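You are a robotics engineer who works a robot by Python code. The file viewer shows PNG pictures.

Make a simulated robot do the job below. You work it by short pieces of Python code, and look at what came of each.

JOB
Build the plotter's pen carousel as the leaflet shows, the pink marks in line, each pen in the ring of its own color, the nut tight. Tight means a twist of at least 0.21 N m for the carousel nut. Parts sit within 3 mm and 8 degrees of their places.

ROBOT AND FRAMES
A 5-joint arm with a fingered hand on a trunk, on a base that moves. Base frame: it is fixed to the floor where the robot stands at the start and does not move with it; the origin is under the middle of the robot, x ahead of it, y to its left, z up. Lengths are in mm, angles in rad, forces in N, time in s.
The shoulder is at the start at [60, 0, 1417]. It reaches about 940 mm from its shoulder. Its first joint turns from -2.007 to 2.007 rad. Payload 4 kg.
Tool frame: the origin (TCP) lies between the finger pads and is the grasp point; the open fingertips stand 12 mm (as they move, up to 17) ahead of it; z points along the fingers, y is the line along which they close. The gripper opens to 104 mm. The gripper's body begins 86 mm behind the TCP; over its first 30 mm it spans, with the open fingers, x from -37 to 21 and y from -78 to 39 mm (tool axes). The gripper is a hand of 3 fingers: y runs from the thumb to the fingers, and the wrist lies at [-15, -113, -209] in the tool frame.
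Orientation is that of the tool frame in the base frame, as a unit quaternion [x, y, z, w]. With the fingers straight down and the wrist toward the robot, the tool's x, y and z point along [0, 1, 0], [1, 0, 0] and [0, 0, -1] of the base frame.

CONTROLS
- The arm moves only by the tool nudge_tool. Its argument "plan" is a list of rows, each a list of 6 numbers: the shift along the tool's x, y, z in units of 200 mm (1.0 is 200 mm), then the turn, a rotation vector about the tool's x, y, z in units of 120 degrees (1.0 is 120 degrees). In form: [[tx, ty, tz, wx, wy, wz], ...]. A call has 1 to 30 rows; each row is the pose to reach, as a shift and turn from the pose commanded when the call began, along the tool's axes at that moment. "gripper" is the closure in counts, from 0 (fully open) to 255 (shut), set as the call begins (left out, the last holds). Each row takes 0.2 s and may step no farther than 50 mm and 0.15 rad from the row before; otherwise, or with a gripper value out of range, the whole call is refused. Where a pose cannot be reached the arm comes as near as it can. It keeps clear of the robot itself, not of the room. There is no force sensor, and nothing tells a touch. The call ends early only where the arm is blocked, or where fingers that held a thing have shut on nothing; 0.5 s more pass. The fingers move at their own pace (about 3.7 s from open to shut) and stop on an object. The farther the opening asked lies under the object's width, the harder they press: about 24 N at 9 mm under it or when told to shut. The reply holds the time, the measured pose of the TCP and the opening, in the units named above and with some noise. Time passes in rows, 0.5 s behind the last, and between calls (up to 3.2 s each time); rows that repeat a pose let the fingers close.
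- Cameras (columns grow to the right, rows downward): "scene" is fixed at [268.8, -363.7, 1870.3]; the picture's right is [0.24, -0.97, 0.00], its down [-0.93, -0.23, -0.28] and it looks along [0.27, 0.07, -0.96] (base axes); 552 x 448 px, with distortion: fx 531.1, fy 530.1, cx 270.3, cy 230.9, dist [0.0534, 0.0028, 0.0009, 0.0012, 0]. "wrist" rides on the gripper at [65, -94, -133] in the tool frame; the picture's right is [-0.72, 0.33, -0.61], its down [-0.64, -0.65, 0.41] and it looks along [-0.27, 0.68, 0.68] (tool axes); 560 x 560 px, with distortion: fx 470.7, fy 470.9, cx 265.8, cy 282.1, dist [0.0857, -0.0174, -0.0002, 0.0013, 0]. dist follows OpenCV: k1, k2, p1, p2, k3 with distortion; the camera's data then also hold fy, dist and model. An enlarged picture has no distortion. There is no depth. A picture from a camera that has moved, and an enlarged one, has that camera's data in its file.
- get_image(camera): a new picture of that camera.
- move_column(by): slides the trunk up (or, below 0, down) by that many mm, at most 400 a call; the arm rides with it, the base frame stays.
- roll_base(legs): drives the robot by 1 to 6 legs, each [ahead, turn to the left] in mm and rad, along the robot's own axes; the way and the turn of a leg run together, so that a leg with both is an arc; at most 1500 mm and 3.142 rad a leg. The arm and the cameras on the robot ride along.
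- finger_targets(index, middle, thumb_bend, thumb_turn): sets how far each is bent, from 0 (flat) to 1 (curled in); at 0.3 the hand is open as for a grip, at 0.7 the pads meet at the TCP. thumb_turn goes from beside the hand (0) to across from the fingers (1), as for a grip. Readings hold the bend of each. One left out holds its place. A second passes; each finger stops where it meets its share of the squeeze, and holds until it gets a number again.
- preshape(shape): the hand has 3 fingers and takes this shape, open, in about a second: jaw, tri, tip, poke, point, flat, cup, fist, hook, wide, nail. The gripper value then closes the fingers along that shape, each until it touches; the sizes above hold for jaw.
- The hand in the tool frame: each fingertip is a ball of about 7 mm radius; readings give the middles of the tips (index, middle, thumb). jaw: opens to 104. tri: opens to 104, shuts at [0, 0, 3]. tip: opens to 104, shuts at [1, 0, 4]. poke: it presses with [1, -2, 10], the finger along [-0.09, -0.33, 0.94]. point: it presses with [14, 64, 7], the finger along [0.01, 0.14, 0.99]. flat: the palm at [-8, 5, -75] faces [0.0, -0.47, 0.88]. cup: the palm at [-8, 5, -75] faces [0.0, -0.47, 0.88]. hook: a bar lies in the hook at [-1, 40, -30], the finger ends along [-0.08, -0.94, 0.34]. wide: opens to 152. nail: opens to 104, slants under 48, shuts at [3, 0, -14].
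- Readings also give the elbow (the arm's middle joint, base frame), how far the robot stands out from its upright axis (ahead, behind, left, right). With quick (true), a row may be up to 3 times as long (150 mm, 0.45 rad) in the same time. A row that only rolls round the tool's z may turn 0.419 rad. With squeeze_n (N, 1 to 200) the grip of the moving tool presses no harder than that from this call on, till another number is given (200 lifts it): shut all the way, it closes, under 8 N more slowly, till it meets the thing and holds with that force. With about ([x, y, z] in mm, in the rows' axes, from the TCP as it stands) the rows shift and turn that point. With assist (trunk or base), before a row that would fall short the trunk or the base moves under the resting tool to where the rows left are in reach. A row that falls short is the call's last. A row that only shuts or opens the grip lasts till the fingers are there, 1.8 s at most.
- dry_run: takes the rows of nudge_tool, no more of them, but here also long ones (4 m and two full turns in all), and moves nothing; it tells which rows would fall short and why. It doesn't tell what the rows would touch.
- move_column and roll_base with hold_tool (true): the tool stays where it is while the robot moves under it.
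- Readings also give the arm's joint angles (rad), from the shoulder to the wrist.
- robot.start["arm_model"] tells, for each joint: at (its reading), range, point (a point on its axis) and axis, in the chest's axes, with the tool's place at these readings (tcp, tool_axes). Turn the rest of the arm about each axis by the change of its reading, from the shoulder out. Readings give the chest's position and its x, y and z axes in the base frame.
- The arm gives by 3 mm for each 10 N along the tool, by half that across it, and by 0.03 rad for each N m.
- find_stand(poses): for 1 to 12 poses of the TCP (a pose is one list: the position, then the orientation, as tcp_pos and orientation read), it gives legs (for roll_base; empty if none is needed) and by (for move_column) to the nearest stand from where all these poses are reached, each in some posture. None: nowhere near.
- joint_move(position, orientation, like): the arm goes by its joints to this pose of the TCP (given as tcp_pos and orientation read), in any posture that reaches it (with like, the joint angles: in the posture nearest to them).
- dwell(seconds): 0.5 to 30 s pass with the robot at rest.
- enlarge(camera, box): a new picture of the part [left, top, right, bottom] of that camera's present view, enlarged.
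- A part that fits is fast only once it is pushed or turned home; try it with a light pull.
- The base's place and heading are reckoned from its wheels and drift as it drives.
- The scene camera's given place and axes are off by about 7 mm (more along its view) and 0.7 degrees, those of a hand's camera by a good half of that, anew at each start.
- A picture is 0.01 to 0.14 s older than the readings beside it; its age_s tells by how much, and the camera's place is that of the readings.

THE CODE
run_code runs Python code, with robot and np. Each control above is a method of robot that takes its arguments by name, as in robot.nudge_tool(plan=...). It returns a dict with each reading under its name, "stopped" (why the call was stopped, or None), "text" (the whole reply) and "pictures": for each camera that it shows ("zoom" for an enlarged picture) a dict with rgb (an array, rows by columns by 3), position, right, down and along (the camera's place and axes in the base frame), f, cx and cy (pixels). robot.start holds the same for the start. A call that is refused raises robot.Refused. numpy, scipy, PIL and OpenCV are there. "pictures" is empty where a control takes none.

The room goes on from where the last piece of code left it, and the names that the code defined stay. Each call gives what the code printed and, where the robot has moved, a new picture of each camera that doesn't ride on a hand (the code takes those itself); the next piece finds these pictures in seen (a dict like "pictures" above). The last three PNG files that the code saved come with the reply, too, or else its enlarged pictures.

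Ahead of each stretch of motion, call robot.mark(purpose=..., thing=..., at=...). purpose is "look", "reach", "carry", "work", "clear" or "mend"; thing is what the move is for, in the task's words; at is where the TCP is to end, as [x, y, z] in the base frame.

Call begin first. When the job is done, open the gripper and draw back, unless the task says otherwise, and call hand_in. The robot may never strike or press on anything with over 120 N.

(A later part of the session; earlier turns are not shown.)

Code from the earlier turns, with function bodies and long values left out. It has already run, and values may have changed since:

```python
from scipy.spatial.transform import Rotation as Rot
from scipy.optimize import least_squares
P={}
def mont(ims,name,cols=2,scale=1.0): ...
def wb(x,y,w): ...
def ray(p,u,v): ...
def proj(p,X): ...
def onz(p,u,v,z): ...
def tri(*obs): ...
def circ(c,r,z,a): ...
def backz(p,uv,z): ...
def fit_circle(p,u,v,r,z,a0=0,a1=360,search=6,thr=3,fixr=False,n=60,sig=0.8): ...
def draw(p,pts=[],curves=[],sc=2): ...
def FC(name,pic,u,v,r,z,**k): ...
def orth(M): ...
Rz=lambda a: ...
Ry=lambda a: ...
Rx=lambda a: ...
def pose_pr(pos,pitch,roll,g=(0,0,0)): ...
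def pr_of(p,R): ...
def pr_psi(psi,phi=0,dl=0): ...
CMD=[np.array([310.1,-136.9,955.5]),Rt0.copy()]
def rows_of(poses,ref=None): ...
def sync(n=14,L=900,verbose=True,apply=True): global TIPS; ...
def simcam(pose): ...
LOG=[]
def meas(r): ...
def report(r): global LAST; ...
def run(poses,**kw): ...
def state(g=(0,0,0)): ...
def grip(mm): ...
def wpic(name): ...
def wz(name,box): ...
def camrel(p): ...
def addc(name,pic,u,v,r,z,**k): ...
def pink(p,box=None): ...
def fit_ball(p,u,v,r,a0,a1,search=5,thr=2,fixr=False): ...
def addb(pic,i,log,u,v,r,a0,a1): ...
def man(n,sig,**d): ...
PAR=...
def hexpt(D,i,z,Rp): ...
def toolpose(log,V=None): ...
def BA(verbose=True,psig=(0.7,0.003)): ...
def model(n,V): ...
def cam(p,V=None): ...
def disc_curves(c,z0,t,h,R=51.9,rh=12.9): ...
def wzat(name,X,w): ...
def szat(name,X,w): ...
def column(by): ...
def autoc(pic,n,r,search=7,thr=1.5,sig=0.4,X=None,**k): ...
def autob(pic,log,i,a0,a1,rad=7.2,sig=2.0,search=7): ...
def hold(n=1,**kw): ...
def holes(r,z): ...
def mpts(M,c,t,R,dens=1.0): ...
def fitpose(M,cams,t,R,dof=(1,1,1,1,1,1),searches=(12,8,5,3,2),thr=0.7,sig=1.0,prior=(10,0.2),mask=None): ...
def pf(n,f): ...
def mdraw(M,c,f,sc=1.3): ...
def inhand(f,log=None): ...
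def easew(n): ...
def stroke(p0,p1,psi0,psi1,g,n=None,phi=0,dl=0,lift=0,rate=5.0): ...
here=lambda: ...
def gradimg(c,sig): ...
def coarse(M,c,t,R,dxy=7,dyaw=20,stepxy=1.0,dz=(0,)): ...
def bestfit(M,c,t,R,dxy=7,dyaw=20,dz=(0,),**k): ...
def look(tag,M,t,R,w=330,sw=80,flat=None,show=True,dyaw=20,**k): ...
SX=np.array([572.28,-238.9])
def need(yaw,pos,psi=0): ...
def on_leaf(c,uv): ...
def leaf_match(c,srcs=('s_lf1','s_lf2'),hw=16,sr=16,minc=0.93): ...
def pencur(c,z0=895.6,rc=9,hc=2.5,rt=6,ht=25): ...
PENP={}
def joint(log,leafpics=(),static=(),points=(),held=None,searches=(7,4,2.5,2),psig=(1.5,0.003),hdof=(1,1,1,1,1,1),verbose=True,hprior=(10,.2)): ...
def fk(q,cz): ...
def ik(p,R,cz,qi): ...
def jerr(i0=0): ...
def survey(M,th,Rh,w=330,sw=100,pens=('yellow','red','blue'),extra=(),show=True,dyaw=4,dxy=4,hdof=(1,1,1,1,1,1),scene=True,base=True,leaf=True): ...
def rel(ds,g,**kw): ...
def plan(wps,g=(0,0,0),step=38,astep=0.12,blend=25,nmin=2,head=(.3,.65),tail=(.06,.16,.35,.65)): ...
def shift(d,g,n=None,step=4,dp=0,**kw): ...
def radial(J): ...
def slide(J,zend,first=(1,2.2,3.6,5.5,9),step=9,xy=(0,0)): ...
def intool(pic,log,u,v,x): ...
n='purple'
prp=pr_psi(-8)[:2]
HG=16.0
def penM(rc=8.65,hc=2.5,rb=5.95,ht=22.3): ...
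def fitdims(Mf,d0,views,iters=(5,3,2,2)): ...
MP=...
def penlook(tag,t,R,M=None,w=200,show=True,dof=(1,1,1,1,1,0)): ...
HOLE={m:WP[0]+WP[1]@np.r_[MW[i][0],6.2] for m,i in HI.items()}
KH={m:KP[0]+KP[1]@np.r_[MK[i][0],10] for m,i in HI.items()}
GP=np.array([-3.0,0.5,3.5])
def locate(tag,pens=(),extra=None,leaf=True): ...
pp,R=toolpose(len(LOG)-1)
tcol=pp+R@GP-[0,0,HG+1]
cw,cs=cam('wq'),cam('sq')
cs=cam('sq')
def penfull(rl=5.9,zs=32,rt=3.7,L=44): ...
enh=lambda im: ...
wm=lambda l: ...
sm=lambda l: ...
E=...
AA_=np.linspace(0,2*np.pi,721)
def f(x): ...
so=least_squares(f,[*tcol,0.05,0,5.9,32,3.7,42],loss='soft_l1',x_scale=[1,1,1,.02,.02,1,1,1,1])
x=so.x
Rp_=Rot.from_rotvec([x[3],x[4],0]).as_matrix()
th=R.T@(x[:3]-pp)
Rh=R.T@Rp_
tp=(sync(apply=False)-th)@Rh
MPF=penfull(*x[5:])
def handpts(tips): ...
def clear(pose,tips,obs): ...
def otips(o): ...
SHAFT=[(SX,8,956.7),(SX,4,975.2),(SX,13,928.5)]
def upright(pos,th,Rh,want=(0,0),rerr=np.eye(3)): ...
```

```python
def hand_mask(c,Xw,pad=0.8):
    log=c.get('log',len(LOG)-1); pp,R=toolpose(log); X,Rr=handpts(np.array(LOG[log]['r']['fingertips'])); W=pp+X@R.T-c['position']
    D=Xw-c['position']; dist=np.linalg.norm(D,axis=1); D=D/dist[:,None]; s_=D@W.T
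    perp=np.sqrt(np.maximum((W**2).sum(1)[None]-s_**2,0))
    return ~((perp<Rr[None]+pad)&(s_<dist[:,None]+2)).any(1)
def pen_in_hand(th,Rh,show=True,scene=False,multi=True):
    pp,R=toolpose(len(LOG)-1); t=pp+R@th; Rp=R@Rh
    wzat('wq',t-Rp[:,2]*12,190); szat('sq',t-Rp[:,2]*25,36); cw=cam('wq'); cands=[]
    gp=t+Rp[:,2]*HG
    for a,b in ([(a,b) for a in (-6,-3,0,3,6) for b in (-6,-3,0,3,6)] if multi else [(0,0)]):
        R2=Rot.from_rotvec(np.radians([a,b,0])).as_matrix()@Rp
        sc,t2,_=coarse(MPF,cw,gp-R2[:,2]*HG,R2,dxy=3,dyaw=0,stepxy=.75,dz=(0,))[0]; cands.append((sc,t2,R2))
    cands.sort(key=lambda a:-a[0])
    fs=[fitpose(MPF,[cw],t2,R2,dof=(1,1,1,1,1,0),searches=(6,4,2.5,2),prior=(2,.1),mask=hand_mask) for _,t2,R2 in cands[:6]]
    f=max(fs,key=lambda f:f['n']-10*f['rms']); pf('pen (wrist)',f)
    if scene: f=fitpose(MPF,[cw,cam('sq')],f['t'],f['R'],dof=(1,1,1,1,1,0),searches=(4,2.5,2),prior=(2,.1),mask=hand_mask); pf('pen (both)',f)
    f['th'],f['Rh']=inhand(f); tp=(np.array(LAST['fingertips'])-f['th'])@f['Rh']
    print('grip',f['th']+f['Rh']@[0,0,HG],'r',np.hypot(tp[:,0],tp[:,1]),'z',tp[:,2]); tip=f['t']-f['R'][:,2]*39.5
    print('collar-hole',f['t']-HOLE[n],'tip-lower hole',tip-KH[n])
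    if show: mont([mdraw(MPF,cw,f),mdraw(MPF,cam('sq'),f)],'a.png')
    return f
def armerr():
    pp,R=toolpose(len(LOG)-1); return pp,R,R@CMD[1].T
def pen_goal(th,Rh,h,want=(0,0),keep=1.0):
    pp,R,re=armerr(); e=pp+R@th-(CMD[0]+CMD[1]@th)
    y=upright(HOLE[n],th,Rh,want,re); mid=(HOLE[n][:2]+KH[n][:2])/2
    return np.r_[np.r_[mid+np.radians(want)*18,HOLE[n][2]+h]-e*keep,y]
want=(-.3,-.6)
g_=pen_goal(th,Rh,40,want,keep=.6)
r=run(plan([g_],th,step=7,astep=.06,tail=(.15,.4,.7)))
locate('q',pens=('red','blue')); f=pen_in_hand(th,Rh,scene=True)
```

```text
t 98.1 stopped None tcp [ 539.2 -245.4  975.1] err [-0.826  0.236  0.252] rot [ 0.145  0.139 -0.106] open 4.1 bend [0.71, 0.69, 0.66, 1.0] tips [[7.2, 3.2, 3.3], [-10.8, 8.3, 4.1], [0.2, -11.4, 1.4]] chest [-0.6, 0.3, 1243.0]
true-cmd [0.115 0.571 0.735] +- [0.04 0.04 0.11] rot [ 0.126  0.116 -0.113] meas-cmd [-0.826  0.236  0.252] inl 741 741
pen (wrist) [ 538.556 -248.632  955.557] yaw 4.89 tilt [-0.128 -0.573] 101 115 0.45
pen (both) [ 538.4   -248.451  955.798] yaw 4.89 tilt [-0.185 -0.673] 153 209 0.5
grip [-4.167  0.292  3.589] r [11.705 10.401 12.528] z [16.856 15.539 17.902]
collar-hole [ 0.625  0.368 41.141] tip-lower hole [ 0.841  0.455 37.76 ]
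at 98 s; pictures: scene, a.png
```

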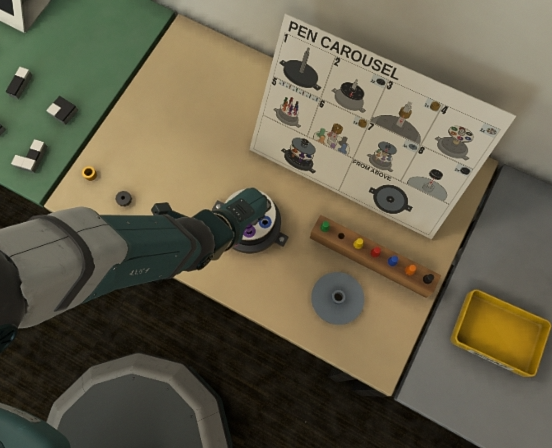

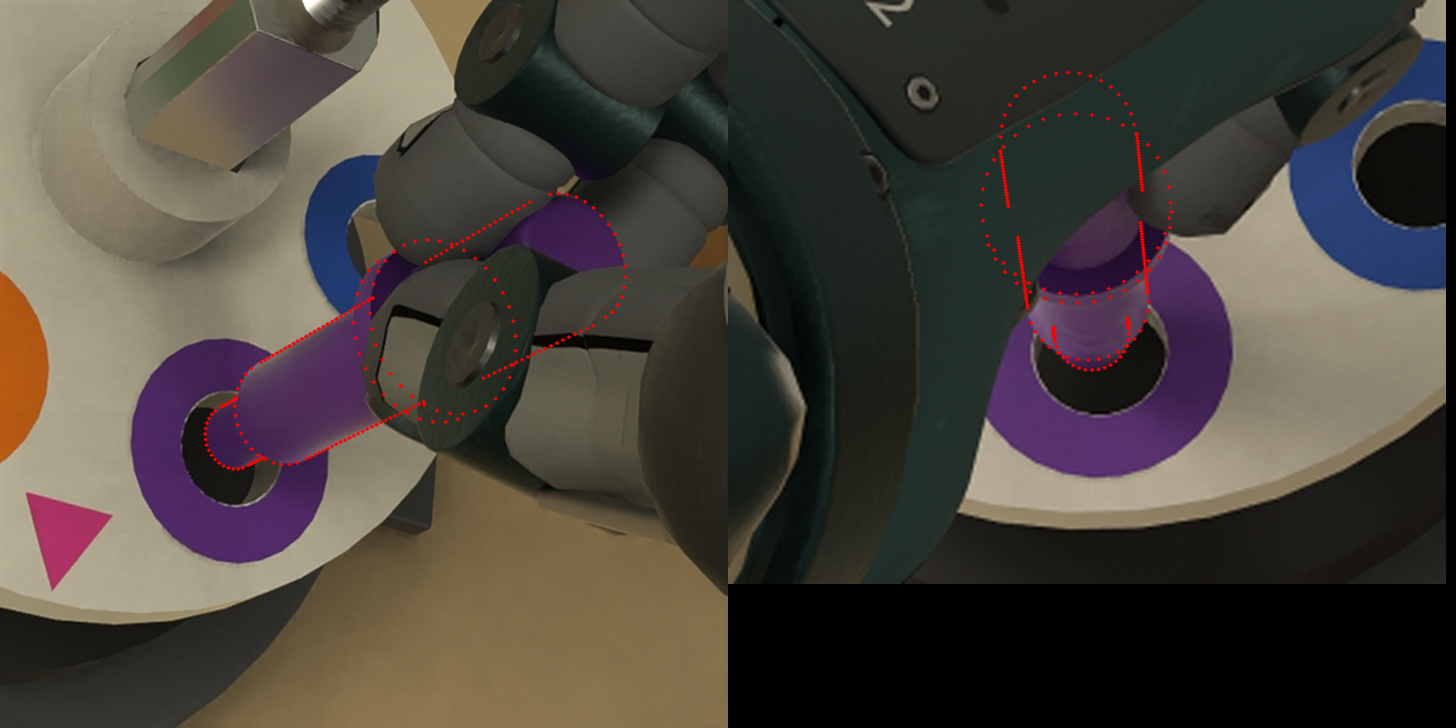

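```python
th,Rh=f['th'],f['Rh']
def pen_now(th,Rh):
    pp,R=toolpose(len(LOG)-1); t=pp+R@th; ax=(R@Rh)[:,2]; tip=t-39.5*ax
    print('predicted collar-hole',t-HOLE[n],'tip-lower hole',tip-KH[n]); return t,tip
def pen_down(th,Rh,h,rows):
    t,tip=pen_now(th,Rh); e=(KH[n]-tip)[:2]; D=t[2]-HOLE[n][2]-h
    return rel([[*(e*(.6 if i==0 else 1)),-D*q] for i,q in enumerate(rows)],th)
r=pen_down(th,Rh,5.0,[.08,.2,.32,.48,.68,.86,.96,1])
locate('q',pens=()); pen_now(th,Rh); f=pen_in_hand(th,Rh,scene=True,multi=False)
```

```text
predicted collar-hole [ 0.625  0.368 41.141] tip-lower hole [ 0.841  0.455 37.76 ]
t 100.0 stopped None tcp [ 539.2 -245.7  937.3] err [ 0.01   0.393 -1.407] rot [ 0.145  0.139 -0.02 ] open 4.1 bend [0.71, 0.69, 0.66, 1.0] tips [[7.0, 1.9, 3.1], [-10.8, 8.3, 4.1], [0.2, -11.4, 1.4]] chest [-0.5, 0.3, 1243.0]
true-cmd [ 0.091  0.651 -0.277] +- [0.06 0.06 0.12] rot [0.024 0.213 0.015] meas-cmd [ 0.01   0.393 -1.407] inl 605 613
predicted collar-hole [-0.267 -0.046  3.998] tip-lower hole [-0.118 -0.029  0.615]
pen (wrist) [ 537.699 -248.286  918.885] yaw 4.92 tilt [-1.001 -1.715] 47 80 0.43
pen (both) [ 537.394 -248.539  918.729] yaw 4.9 tilt [-1.176 -2.359] 90 140 0.53
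grip [-4.536  0.036  3.504] r [11.681 10.383 12.445] z [16.516 15.714 17.66 ]
collar-hole [-0.382  0.28   4.072] tip-lower hole [0.517 1.529 0.729]
at 100 s; pictures: scene, a.png
```

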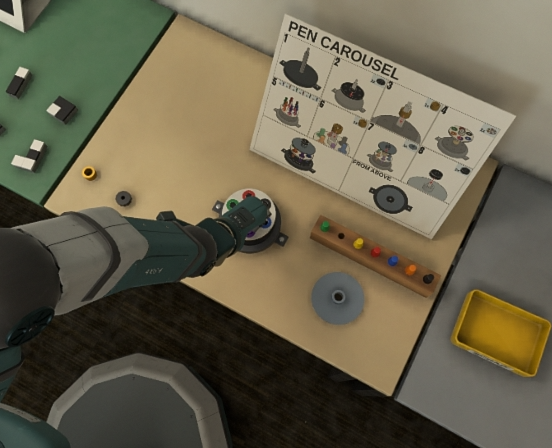

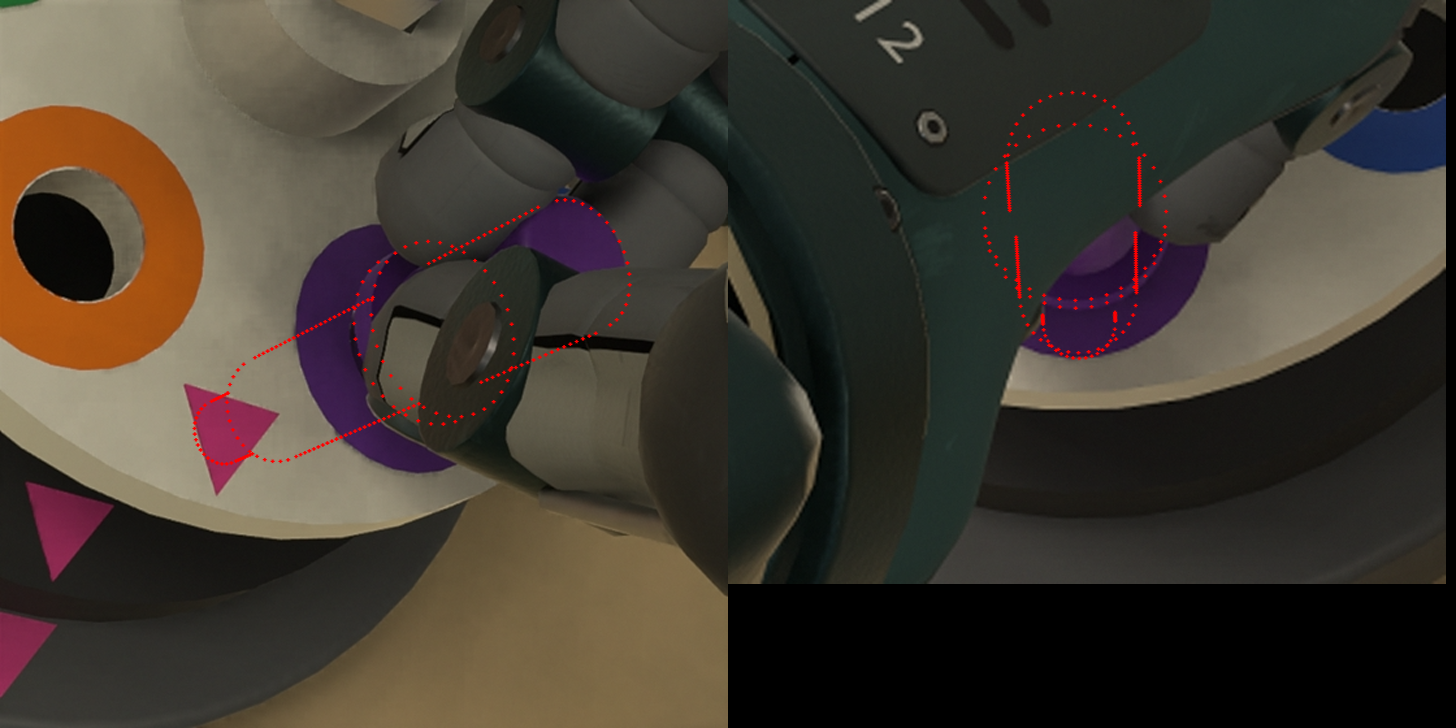

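```python
MPU=MPF[:4]
def pen_top(th,Rh,show=True,scene=True):
    pp,R=toolpose(len(LOG)-1); t=pp+R@th; Rp=R@Rh
    wzat('wq',t+Rp[:,2]*10,130); szat('sq',t,36)
    f=fitpose(MPU,[cam('wq')]+([cam('sq')] if scene else []),t,Rp,dof=(1,1,1,1,1,0),searches=(9,6,4,2.5,2),prior=(1,.05),mask=hand_mask); pf('top',f)
    f['th'],f['Rh']=inhand(f); print('in-hand shift',f['th']-th,'collar-hole',f['t']-HOLE[n],'tip-lower hole',f['t']-39.5*f['R'][:,2]-KH[n])
    if show: mont([mdraw(MPU,cam('wq'),f),mdraw(MPU,cam('sq'),f)],'a.png')
    return f
f=pen_top(th,Rh)
```

```text
top [ 537.446 -248.865  918.535] yaw 4.94 tilt [ 0.229 -0.921] 41 41 0.37
in-hand shift [-0.04  -0.056  0.115] collar-hole [-0.329 -0.046  3.879] tip-lower hole [-0.399  0.212  0.5  ]
at 100 s; pictures: a.png
```

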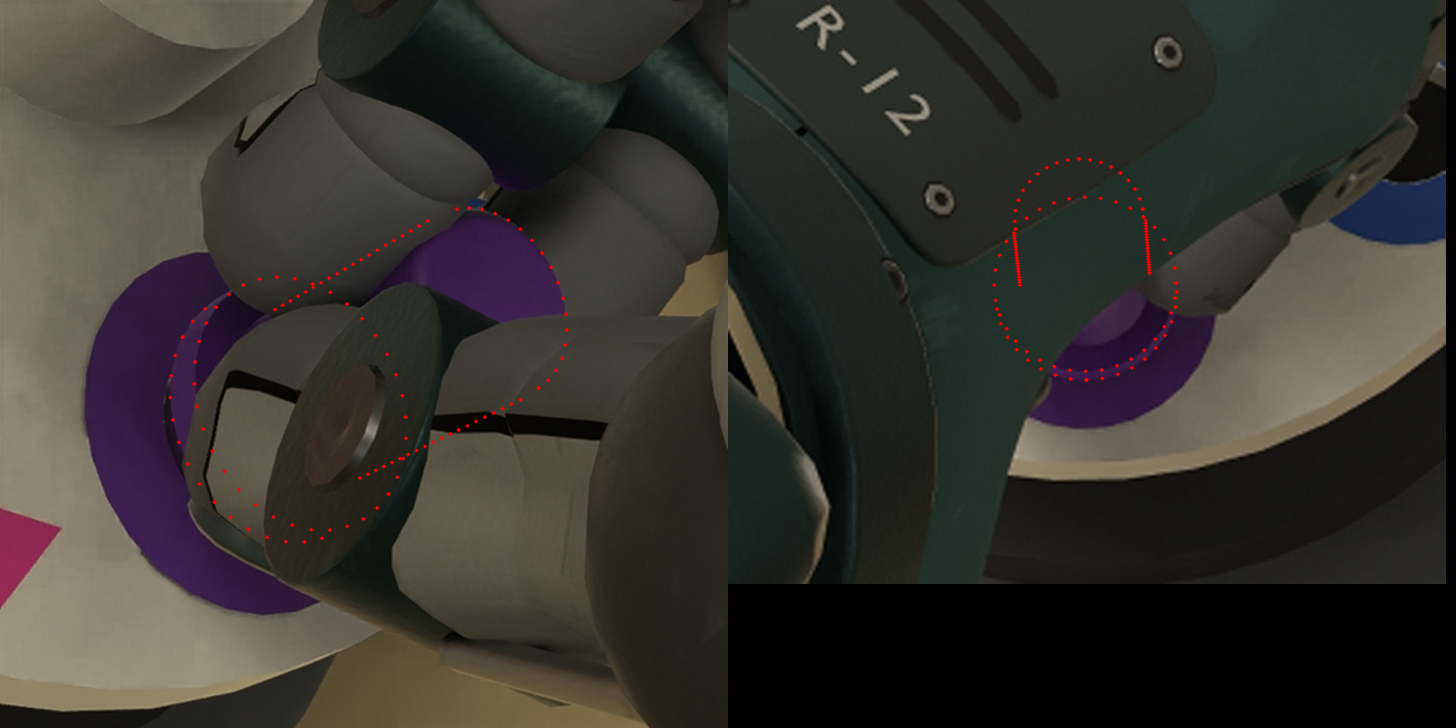

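```python
r=rel([[.2,-.05,-1],[.25,-.1,-2.4],[.25,-.1,-3.8]],th)
locate('q',pens=()); pen_now(th,Rh); f=pen_top(th,Rh)
```

```text
t 101.0 stopped None tcp [ 538.5 -245.6  934.9] err [-0.94   0.593 -0.007] rot [ 0.145  0.139 -0.024] open 3.3 bend [0.71, 0.69, 0.67, 1.0] tips [[7.0, 1.9, 3.1], [-10.8, 8.3, 4.1], [1.3, -10.2, 1.1]] chest [-0.6, 0.3, 1243.0]
true-cmd [-0.282  0.925 -0.214] +- [0.06 0.06 0.12] rot [0.037 0.23  0.005] meas-cmd [-0.94   0.593 -0.007] inl 601 610
predicted collar-hole [-0.396  0.134  0.26 ] tip-lower hole [-0.259  0.159 -3.122]
top [ 537.486 -248.309  914.625] yaw 4.93 tilt [-1.024 -0.214] 37 38 0.4
in-hand shift [ 0.36  -0.123  0.306] collar-hole [-0.289  0.51  -0.032] tip-lower hole [ 0.505  0.28  -3.41 ]
at 101 s; pictures: scene, a.png
```

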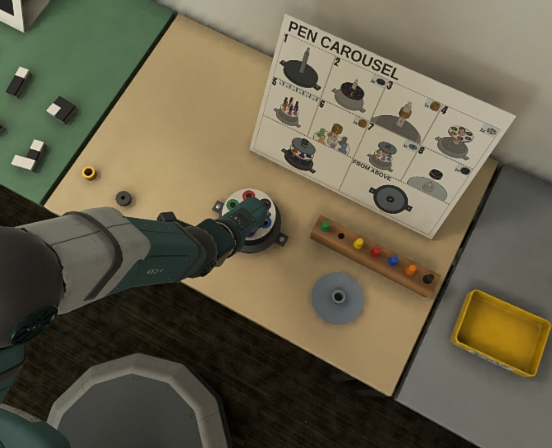

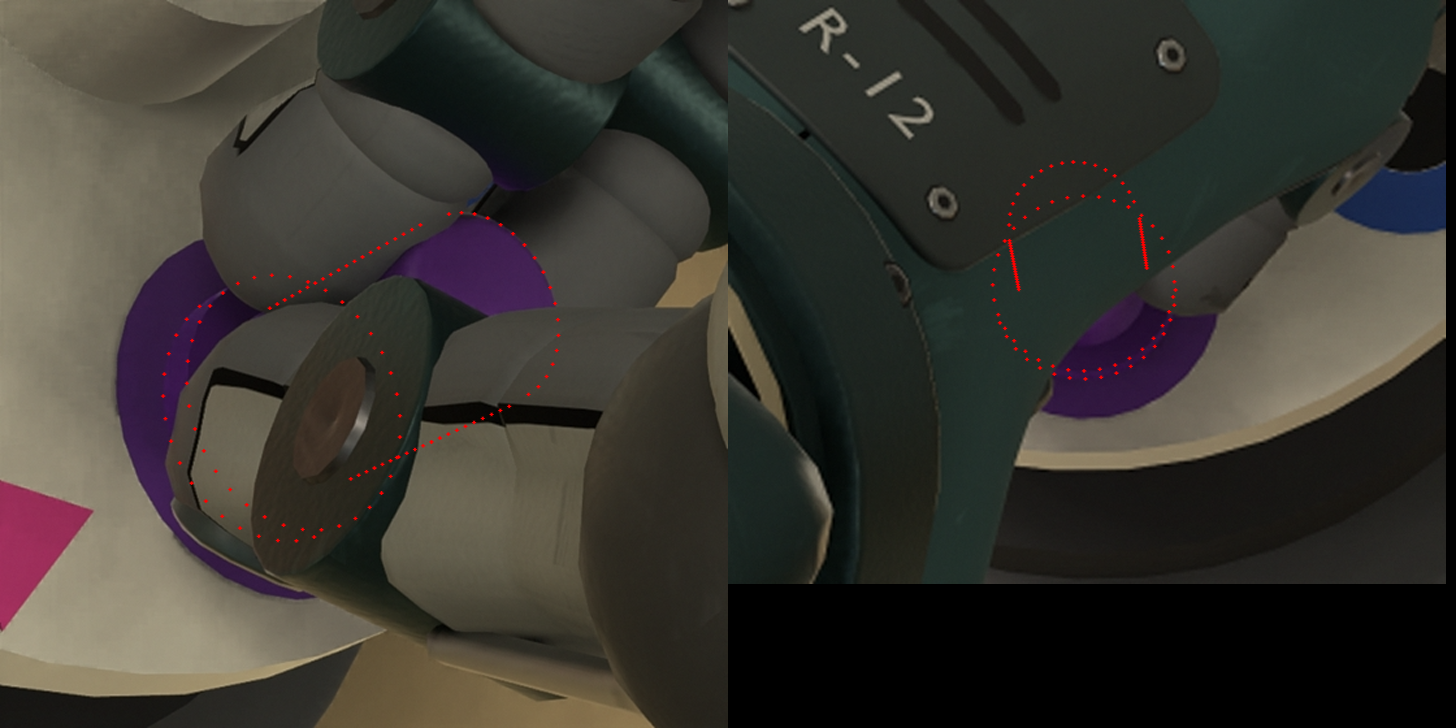

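```python
DONE=[]
def obstacles(skip=None): return SHAFT+[(HOLE[m][:2],6.2,938.4) for m in DONE]+[(PENP[m][:2],6.2,921) for m in PENP if m not in DONE and m!=skip]
def release(up=(-1,-2,26),o=13):
    robot.mark(purpose='clear',thing=n+' pen',at=[float(v) for v in CMD[0]+up])
    DONE.append(n); st=state(GP); up=np.array(up,float)
    path=[pose_pr(st[:3]+up*[q*q,q*q,q],*st[3:],GP)[:2] for q in (0,.15,.45,.8,1)]
    print([round(clear(p_,otips(o),obstacles()).min(),1) for p_ in path])
    return run(here()+path[1:],gripper=grip(o))
def check_seated(names,tag='c'):
    locate(tag)
    for m in names:
        wzat('wc',HOLE[m]+[0,0,10],130); f=bestfit(MPU,cam('wc'),HOLE[m],np.eye(3),dxy=1,dyaw=0,dz=(0,2,4),dof=(1,1,1,1,1,0),prior=(.3,.03),mask=hand_mask); print(m,'collar-hole',f['t']-HOLE[m],'tilt',f['tilt'],f['n'],f['N'])
def reach_pen(m,psi,phi=0,via=None,o=22):
    global n,prp
    n=m; prp=pr_psi(psi,phi)[:2]; tgt=PENP[n]+[-.7,-1.1,HG]; st=state(GP)
    path=plan((via or [])+[[*tgt[:2],962,*prp],[*tgt,*prp]],GP,blend=[25]*len(via or [])+[36],step=34)
    print([round(clear(p_,otips(o),obstacles()).min(),1) for p_ in path])
    robot.mark(purpose='reach',thing=n+' pen',at=[float(v) for v in path[-1][0]])
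    r=run(path,gripper=grip(o)); L_=len(LOG)-1
    wzat('wl',PAR['lf4'],240); wzat('wp',PENP[n]+[0,0,10],330)
    near=[q for q in PENP if q not in DONE and np.linalg.norm(PENP[q]-PENP[n])<40]
    f=bestfit(MP,cam('wp'),PENP[n],np.eye(3),dxy=3,dyaw=0,dof=(1,1,0,0,0,0),mask=hand_mask); PAR[('pose',L_)]=np.r_[PENP[n]-f['t'],0,0,0]
    joint(L_,['wl'],[('wp',MP,PENP[q],np.eye(3)) for q in near],psig=(.8,.002))
    pp,R=toolpose(L_); e=PENP[n]+[0,0,HG]-(pp+R@GP); print('correction',e,'in tool',R.T@e)
    szat('s_k',[*SX,920],80)
    mont([mdraw(MP,cam('wp'),dict(t=PENP[n],R=np.eye(3)),sc=1),P['s_k']['rgb']],'a.png')
    return e
r=release(); check_seated(['purple'])
GP=np.array([-1.8,1.5,3.5]); st=state(GP)
e=reach_pen('orange',28,via=[[st[0]-18,st[1]-60,985,*st[3:]]])
```

```text
[np.float64(0.6), np.float64(0.5), np.float64(1.6), np.float64(5.0), np.float64(6.9)]
t 103.1 stopped None tcp [ 539.3 -247.5  960.2] err [ 0.849  0.697 -0.707] rot [0.049 0.087 0.055] open 11.7 bend [0.66, 0.65, 0.66, 1.0] tips [[7.8, 13.2, 4.4], [-10.9, 13.4, 4.1], [0.8, -15.2, 2.3]] chest [-0.5, 0.3, 1243.0]
true-cmd [0.613 1.384 0.1  ] +- [0.06 0.07 0.13] rot [-0.045  0.279  0.13 ] meas-cmd [ 0.849  0.697 -0.707] inl 638 644
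purple collar-hole [-0.741 -0.158  0.498] tilt [-0.57   0.701] 65 69
[np.float64(14.4), np.float64(29.5), np.float64(54.8), np.float64(75.6), np.float64(66.8), np.float64(59.6), np.float64(60.0), np.float64(49.2), np.float64(43.2), np.float64(39.2), np.float64(37.8), np.float64(33.6), np.float64(22.0), np.float64(6.0), np.float64(3.9), np.float64(3.9), np.float64(3.9)]
t 106.8 stopped None tcp [ 538.5 -559.1  915.1] err [-0.925  0.805 -0.686] rot [ 0.056 -0.032 -0.04 ] open 19.7 bend [0.61, 0.61, 0.62, 1.0] tips [[5.9, 18.4, 4.6], [-10.3, 18.2, 4.0], [0.2, -19.2, 3.2]] chest [-0.6, 0.2, 1243.0]
true-cmd [-0.543  2.289  0.278] +- [0.06 0.12 0.11] rot [ 0.111 -0.048  0.078] meas-cmd [-0.925  0.805 -0.686] inl 258 264
correction [ 1.236 -1.195 -0.271] in tool [-0.516  1.578  0.521]
at 107 s; pictures: scene, a.png
```

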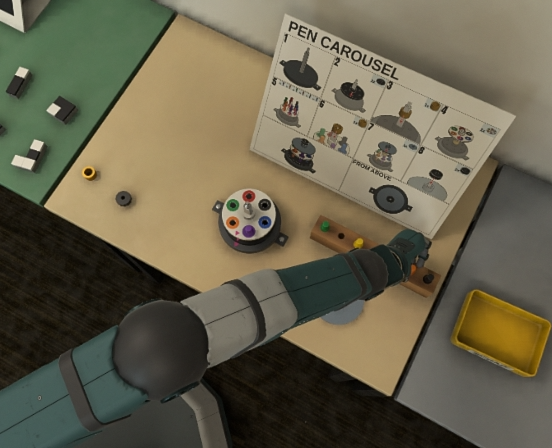

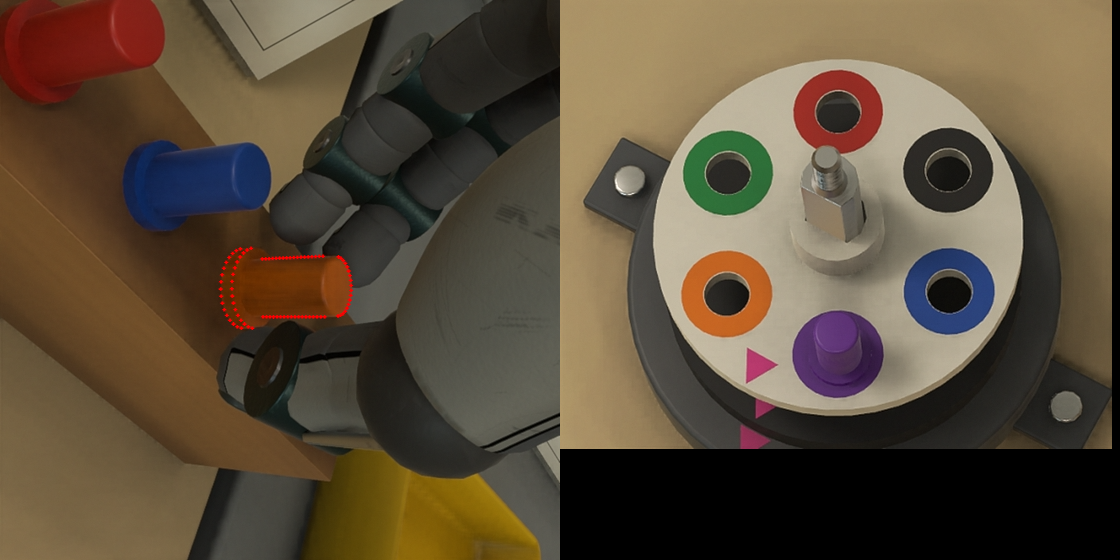

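```python
def grab_carry(e,sq=5,via=None,zc=1010,stop=44):
    r=rel([e]*6,GP,gripper=255,squeeze_n=sq)
    if r['opening']>10.5: r=hold(1,gripper=255)
    assert 2<r['opening']<10.5
    robot.mark(purpose='carry',thing=n+' pen into the '+n+' ring',at=[float(HOLE[n][0]),float(HOLE[n][1])+2,935])
    st=state(GP); tg=HOLE[n][:2]-[0,.7]
    path=plan([[*st[:2],zc,*prp]]+(via or [])+[[*tg,zc,*prp],[*tg,914.6+HG+stop,*prp]],GP,blend=[42]+[40]*len(via or [])+[16],step=28,head=(.2,.5,.8))
    print('hand',[round(clear(p_,np.array(r['fingertips']),obstacles(n)).min()) for p_ in path])
    pc=[]
    for p_ in path:
        q=p_[0]+p_[1]@GP; pc.append(round(min(max(np.linalg.norm(q[:2]-c)-r_-6,q[2]-HG-39.5-zz) for c,r_,zz in obstacles(n))))
    print('pen',pc); assert min(pc)>5
    r=run(path)
    locate('q',pens=tuple(q for q in('yellow','red','blue') if q not in DONE and q!=n))
    Rh=CMD[1].T; return pen_in_hand(GP-Rh@[0,0,HG],Rh,scene=False)
f=grab_carry(e)
```

```text
t 108.1 stopped None tcp [ 541.3 -558.9  915.8] err [0.64  2.199 0.286] rot [ 0.119 -0.124 -0.038] open 0.0 bend [0.67, 0.68, 0.69, 1.0] tips [[6.3, 4.4, 4.5], [-10.7, 9.1, 3.8], [-0.4, -12.0, 4.1]] chest [-0.4, 0.4, 1243.0]
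Traceback (most recent call last):
  File "code66", line 17, in <module>
    f=grab_carry(e)
  File "code66", line 5, in grab_carry
    assert 2<r['opening']<10.5
           ^^^^^^^^^^^^^^^^^^^
AssertionError
at 108 s; pictures: scene
```

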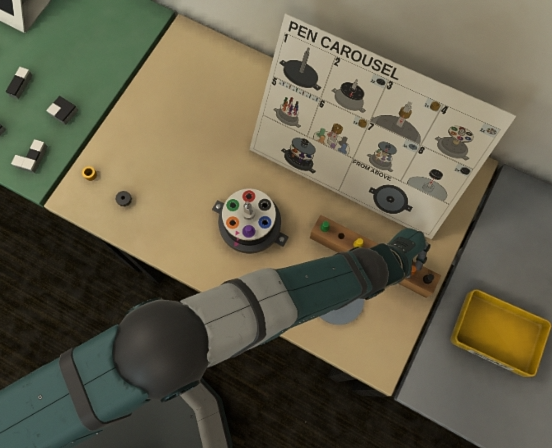

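```python
sync(apply=False); L_=len(LOG)-1
wzat('wl',PAR['lf4'],240); wzat('wp',PENP[n]+[0,0,10],330); PAR[('pose',L_)]=np.r_[0,1,0,0,0,0.]
joint(L_,['wl'],[('wp',MP,PENP[q],np.eye(3)) for q in ('red','blue')])
pp,R=toolpose(L_); f=pen_top(R.T@(PENP[n]-pp),R.T); print(f['t']-PENP[n],f['th']+f['Rh']@[0,0,HG]); tp=(TIPS-f['th'])@f['Rh']; print(np.hypot(tp[:,0],tp[:,1]),tp[:,2])
```

```text
sync d [0.005 0.351 0.208] [ 0.016 -0.024  0.032] rms 0.29 tips [[7.2, 4.9, 5.0], [-11.0, 8.9, 3.9], [0.0, -12.1, 4.0]]
true-cmd [0.181 3.43  0.979] +- [0.11 0.14 0.17] rot [ 0.075 -0.001  0.024] meas-cmd [0.64  2.199 0.286] inl 182 186
top [ 539.217 -562.6    897.889] yaw -0.02 tilt [-1.547 -0.295] 71 77 0.44
in-hand shift [-0.986 -1.005 -0.213] collar-hole [  -7.637 -348.514  -16.721] tip-lower hole [  -6.511 -348.68   -20.017]
[-1.229 -0.41   0.589] [-3.923 -0.148  4.557]
[11.065 10.997 12.572] [10.9   19.251 15.125]
at 108 s; pictures: scene, a.png
```

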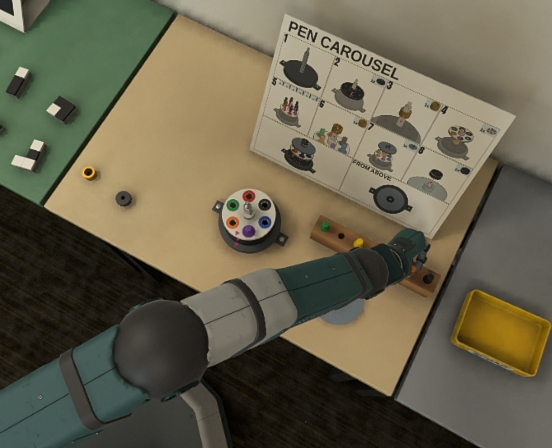

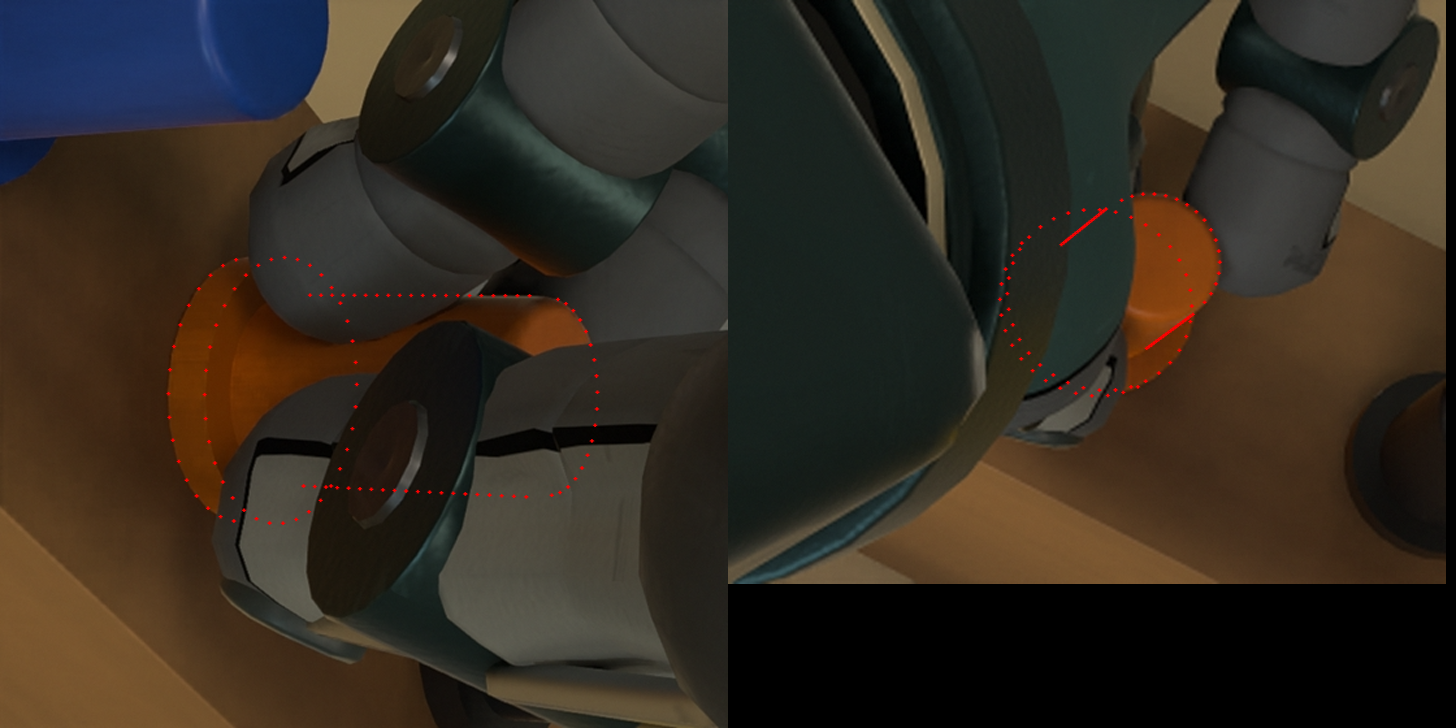

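```python
def carry(via=None,zc=1010,stop=44,dxy=(0,0)):
    robot.mark(purpose='carry',thing=n+' pen into the '+n+' ring',at=[float(HOLE[n][0]),float(HOLE[n][1])+2,935])
    st=state(GP); tg=HOLE[n][:2]-[0,.7]
    path=plan([[*(st[:2]+dxy),zc,*prp]]+(via or [])+[[*tg,zc,*prp],[*tg,914.6+HG+stop,*prp]],GP,blend=[42]+[40]*len(via or [])+[16],step=28,head=(.2,.5,.8))
    print('hand',[round(clear(p_,np.array(LAST['fingertips']),obstacles(n)).min()) for p_ in path])
    pc=[]
    for p_ in path:
        q=p_[0]+p_[1]@GP; pc.append(round(min(max(np.linalg.norm(q[:2]-c)-r_-6,q[2]-HG-39.5-zz) for c,r_,zz in obstacles(n))))
    print('pen',pc); assert min(pc)>5
    r=run(path)
    locate('q',pens=tuple(q for q in('yellow','red','blue') if q not in DONE and q!=n))
    Rh=CMD[1].T; return pen_in_hand(GP-Rh@[0,0,HG],Rh,scene=False)
robot.mark(purpose='carry',thing='orange pen into the orange ring',at=[float(HOLE[n][0]),float(HOLE[n][1])+2,935])
th,Rh=f['th'],f['Rh']
r=rel([[0,-.5,2],[0,-1,7],[0,-1,15],[0,-1,24],[0,-1,30]],GP)
L_=len(LOG)-1; wzat('wl',PAR['lf4'],240); wzat('wp',PENP['blue']+[0,0,10],330); PAR[('pose',L_)]=np.r_[0,1,0,0,0,0.]
joint(L_,['wl'],[('wp',MP,PENP[q],np.eye(3)) for q in ('red','blue')]); f=pen_top(th,Rh); print(f['t']-PENP[n])
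```

```text
t 109.5 stopped None tcp [ 539.8 -560.1  945.1] err [-0.863  1.999 -0.414] rot [-0.037 -0.096  0.019] open 0.0 bend [0.7, 0.68, 0.69, 1.0] tips [[6.2, 0.3, 3.4], [-10.5, 9.4, 4.2], [0.1, -10.3, 2.5]] chest [-0.7, 0.3, 1243.0]
true-cmd [-0.923  3.052  1.409] +- [0.08 0.13 0.2 ] rot [ 0.033  0.089 -0.017] meas-cmd [-0.863  1.999 -0.414] inl 218 220
top [ 537.345 -561.306  929.858] yaw -0.27 tilt [ -1.225 -10.869] 39 66 0.51
in-hand shift [ 1.446 -1.641 -2.302] collar-hole [  -9.508 -347.22    15.247] tip-lower hole [  -8.604 -340.096   12.662]
[-3.101  0.884 32.558]
at 110 s; pictures: scene, a.png
```

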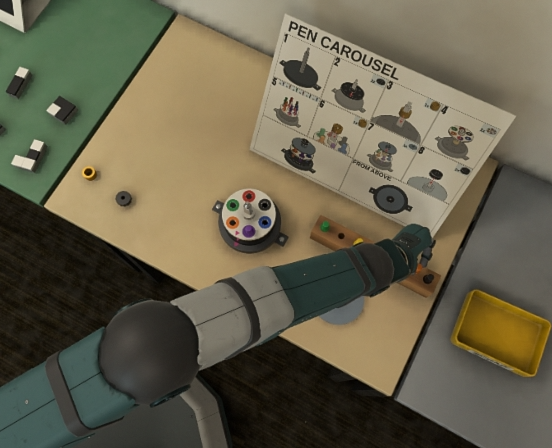

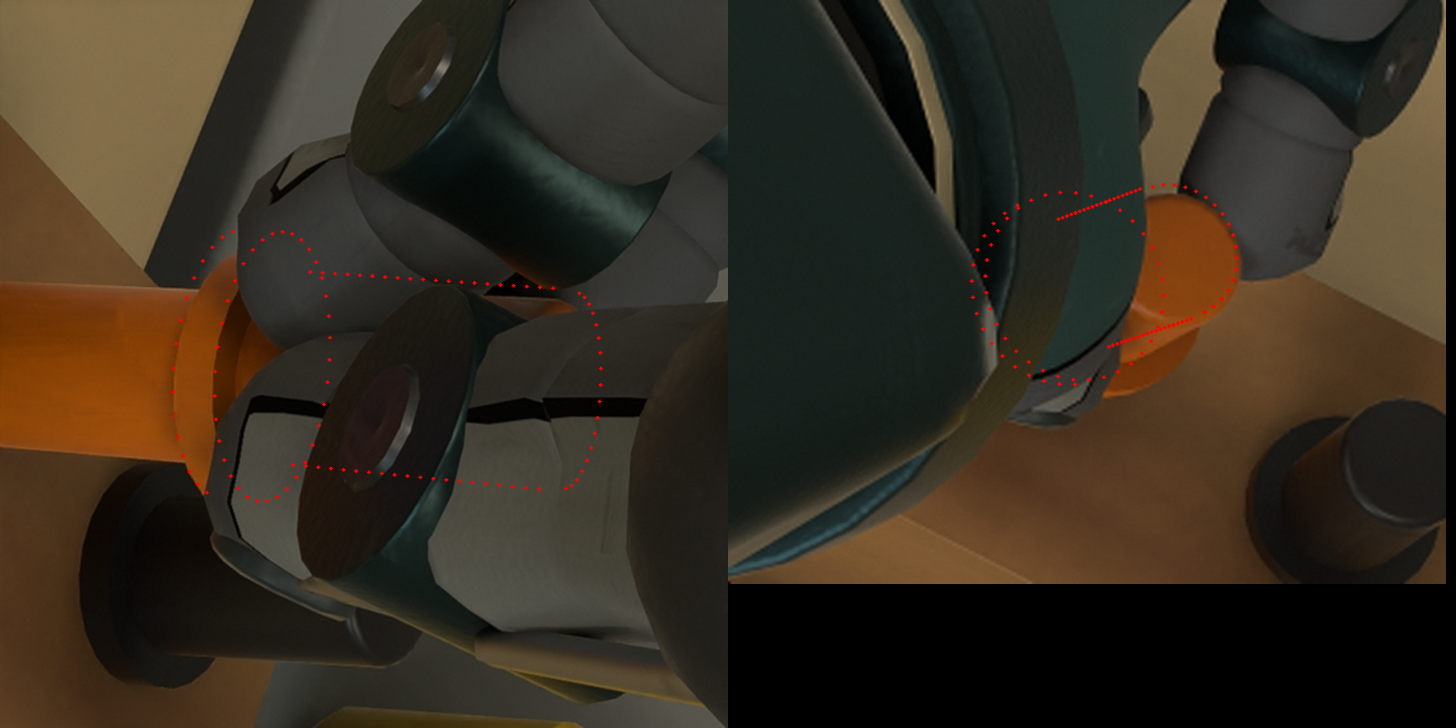

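```python
sync(apply=False)
MPF_=MPF; MPF=MPF_[:5]
f=pen_in_hand(th+[-1.5,0,0],Rh,scene=True); MPF=MPF_
print(f['t']-PENP[n], f['t']-29*f['R'][:,2]-PENP[n]); print(((TIPS-f['th'])@f['Rh']))
print(LAST['text'])
```

```text
sync d [0.071 0.264 0.211] [ 0.022 -0.015  0.034] rms 0.3 tips [[6.1, 0.9, 4.0], [-11.0, 10.1, 4.0], [0.1, -11.0, 3.1]]
pen (wrist) [ 536.662 -562.775  930.138] yaw -0.23 tilt [-2.166 -3.791] 76 81 0.24
pen (both) [ 536.879 -563.405  929.438] yaw -0.27 tilt [-1.823 -4.891] 106 126 0.34
grip [-5.377 -1.113  4.047] r [10.547 11.462 10.731] z [10.98  18.326 14.722]
collar-hole [  -9.974 -349.319   14.828] tip-lower hole [  -8.658 -346.316   11.68 ]
[-3.567 -1.215 32.138] [-2.644  1.26   3.259]
[[ 5.462  8.676 10.532]
 [ 8.737 -8.525 18.781]
 [-7.428  8.387 14.248]]
clock: 109.5
tcp_pos: [539.8, -560.1, 945.1]
orientation: [0.806, 0.556, -0.168, 0.117]
opening: 0.0
shape: jaw
bend: [0.7, 0.68, 0.69, 1.0]
fingertips: [[6.2, 0.3, 3.4], [-10.5, 9.4, 4.2], [0.1, -10.3, 2.5]]
joint angles: [0.852, 1.114, 0.0, 1.211, 0.0, 0.066, -0.627]
elbow: [274.9, -243.8, 1360.7]
joints allow a turn about the tool's z of: [0.0, 0.0]
trunk travel left (down, up): [-755.0, 235.0]
robot x, y, heading: [0.6, 0.5, -0.003]
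stands out: [595.0, 286.0, 326.0, 589.0]
chest position: [-0.7, 0.3, 1243.0]
chest axes: [[1.0, -0.0002, 0.0001], [0.0002, 1.0, 0.0], [-0.0001, 0.0, 1.0]]
at 110 s; pictures: scene, a.png
```

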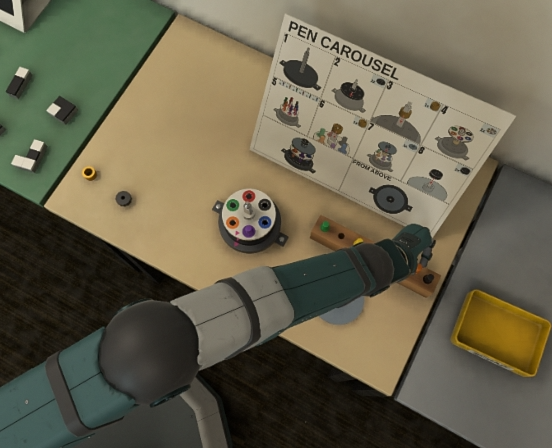

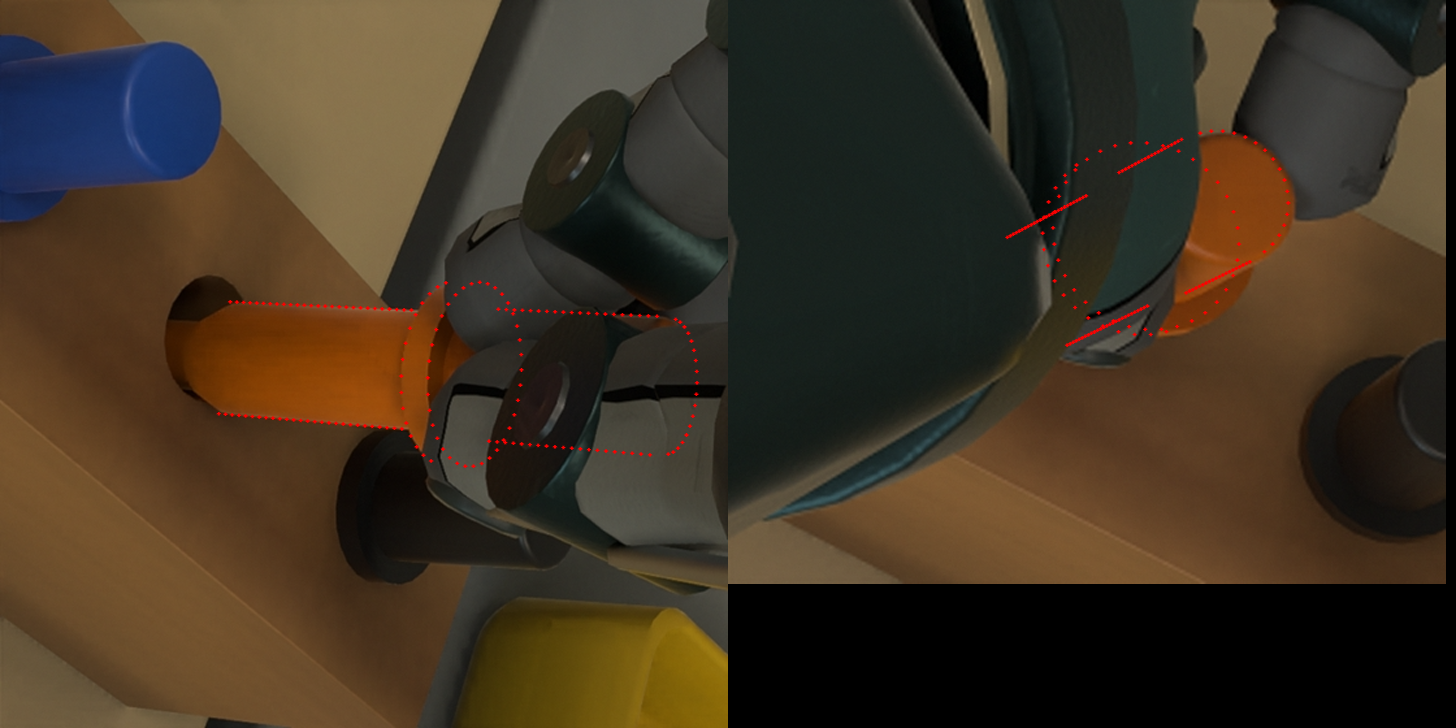

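```python
robot.mark(purpose='mend',thing='orange pen: grip it again, centred',at=[541,-563,915])
r=rel([[2,-1,-1],[2.6,-1,-5],[2.9,-.6,-12],[3.0,-.3,-21],[3.0,-.3,-27]],GP)
GP=np.array([-1.8,2.0,3.5]); tgt=PENP[n]+[.6,-2.9,HG-.9]
r=run(here()+[pose_pr(tgt+[0,0,1],*prp,GP)[:2],pose_pr(tgt,*prp,GP)[:2]],gripper=grip(16))
def rackfix():
    L_=len(LOG)-1; wzat('wl',PAR['lf4'],240); wzat('wp',PENP[n]+[0,0,10],330)
    near=[q for q in PENP if q not in DONE and q!=n and np.linalg.norm(PENP[q]-PENP[n])<80]; PAR[('pose',L_)]=np.r_[0,1,0,0,0,0.]
    joint(L_,['wl'],[('wp',MP,PENP[q],np.eye(3)) for q in near]); pp,R=toolpose(L_)
    f=pen_top(R.T@(PENP[n]-pp),R.T); print('pen moved',f['t']-PENP[n],'grip',f['th']+f['Rh']@[0,0,HG])
    return f['t']+f['R'][:,2]*HG-(pp+R@GP)
e=rackfix(); print(e)
```

```text
t 110.9 stopped None tcp [ 542.9 -560.1  919.7] err [-0.754  2.3    1.186] rot [ 0.148  0.032 -0.178] open 0.0 bend [0.7, 0.68, 0.69, 1.0] tips [[6.0, 0.1, 2.8], [-10.5, 9.4, 4.2], [0.1, -10.3, 2.5]] chest [-0.7, 0.7, 1243.0]
t 112.6 stopped None tcp [ 540.6 -560.3  914. ] err [ 0.34   1.227 -0.886] rot [-0.008  0.06  -0.019] open 15.7 bend [0.63, 0.64, 0.64, 1.0] tips [[5.7, 15.6, 4.1], [-11.3, 14.8, 3.4], [0.0, -16.4, 3.4]] chest [-0.5, 0.1, 1243.0]
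true-cmd [0.063 1.812 0.051] +- [0.08 0.1  0.11] rot [0.021 0.004 0.064] meas-cmd [ 0.34   1.227 -0.886] inl 228 232
top [ 541.159 -562.175  897.651] yaw 0.0 tilt [-0.314  0.276] 112 136 0.51
in-hand shift [ 0.103  0.661 -0.429] collar-hole [  -5.695 -348.089  -16.959] tip-lower hole [  -5.418 -348.649  -20.269]
pen moved [0.713 0.015 0.351] grip [-1.285  1.544  1.964]
[-0.042  1.178  1.201]
at 113 s; pictures: scene, a.png
```

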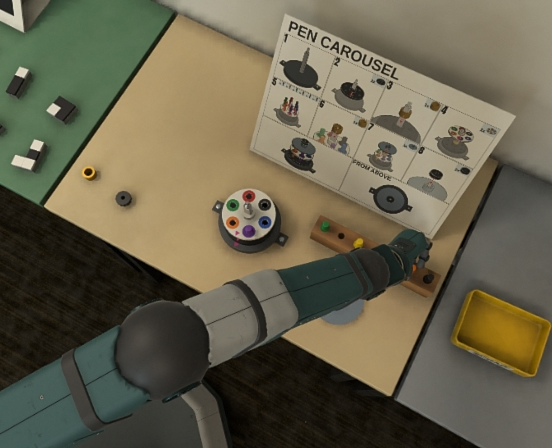

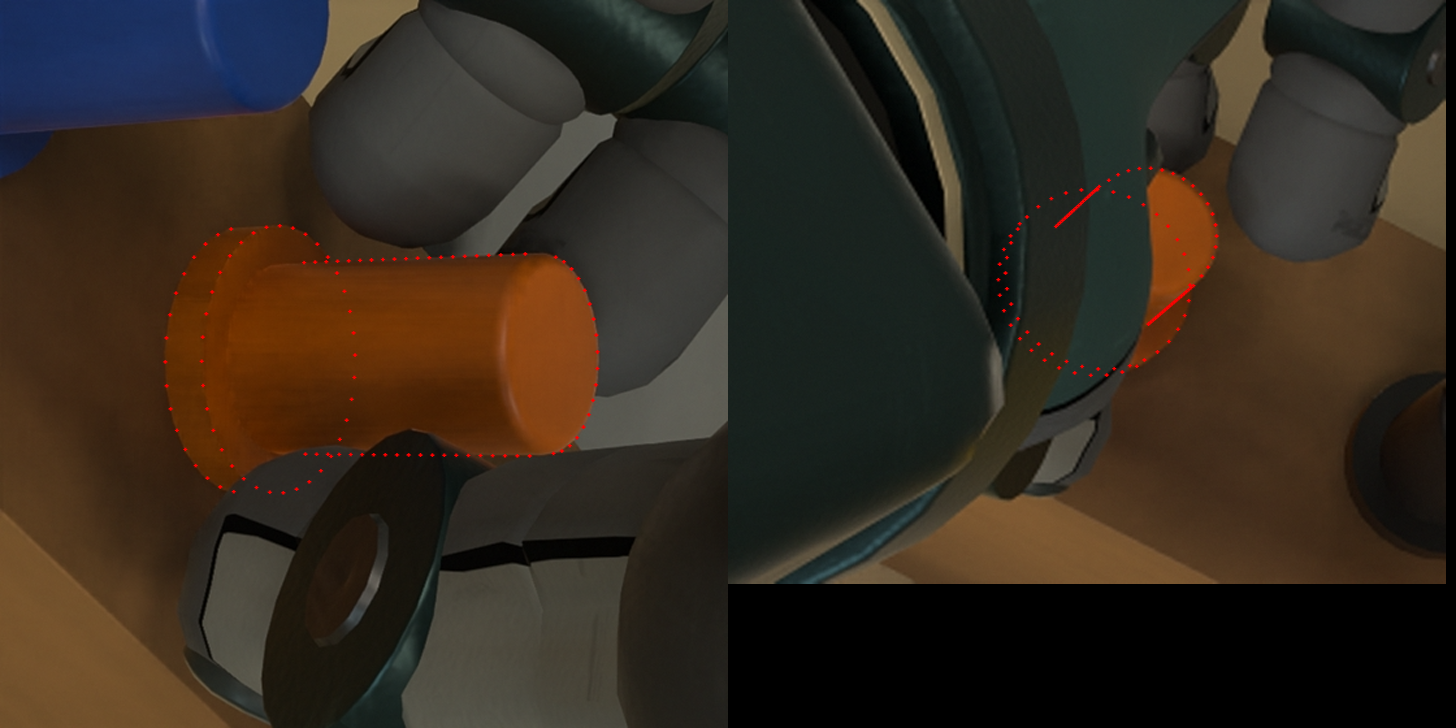

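```python
r=rel([[0,.5,.9]]*4,GP,gripper=249,squeeze_n=8)
sync(apply=False); e=rackfix()
```

```text
t 113.9 stopped None tcp [ 541.2 -560.5  915.5] err [ 0.942  0.527 -0.286] rot [-0.008  0.06  -0.045] open 7.2 bend [0.68, 0.69, 0.67, 1.0] tips [[6.0, 9.0, 3.9], [-10.9, 8.4, 2.6], [-0.4, -11.5, 3.5]] chest [-0.5, 0.2, 1243.0]
sync d [-0.035  0.261  0.16 ] [ 0.013 -0.017  0.034] rms 0.28 tips [[6.0, 8.9, 4.0], [-11.1, 8.9, 2.9], [0.0, -11.0, 3.0]]
true-cmd [0.299 1.517 0.428] +- [0.08 0.11 0.12] rot [0.112 0.017 0.022] meas-cmd [ 0.942  0.527 -0.286] inl 222 227
top [ 539.692 -562.699  898.636] yaw 0.01 tilt [ 1.17  -0.055] 83 97 0.49
in-hand shift [-1.214 -0.526 -0.928] collar-hole [  -7.161 -348.613  -15.975] tip-lower hole [  -7.908 -348.944  -19.278]
pen moved [-0.754 -0.509  1.336] grip [-2.291  0.633  2.721]
at 114 s; pictures: scene, a.png
```

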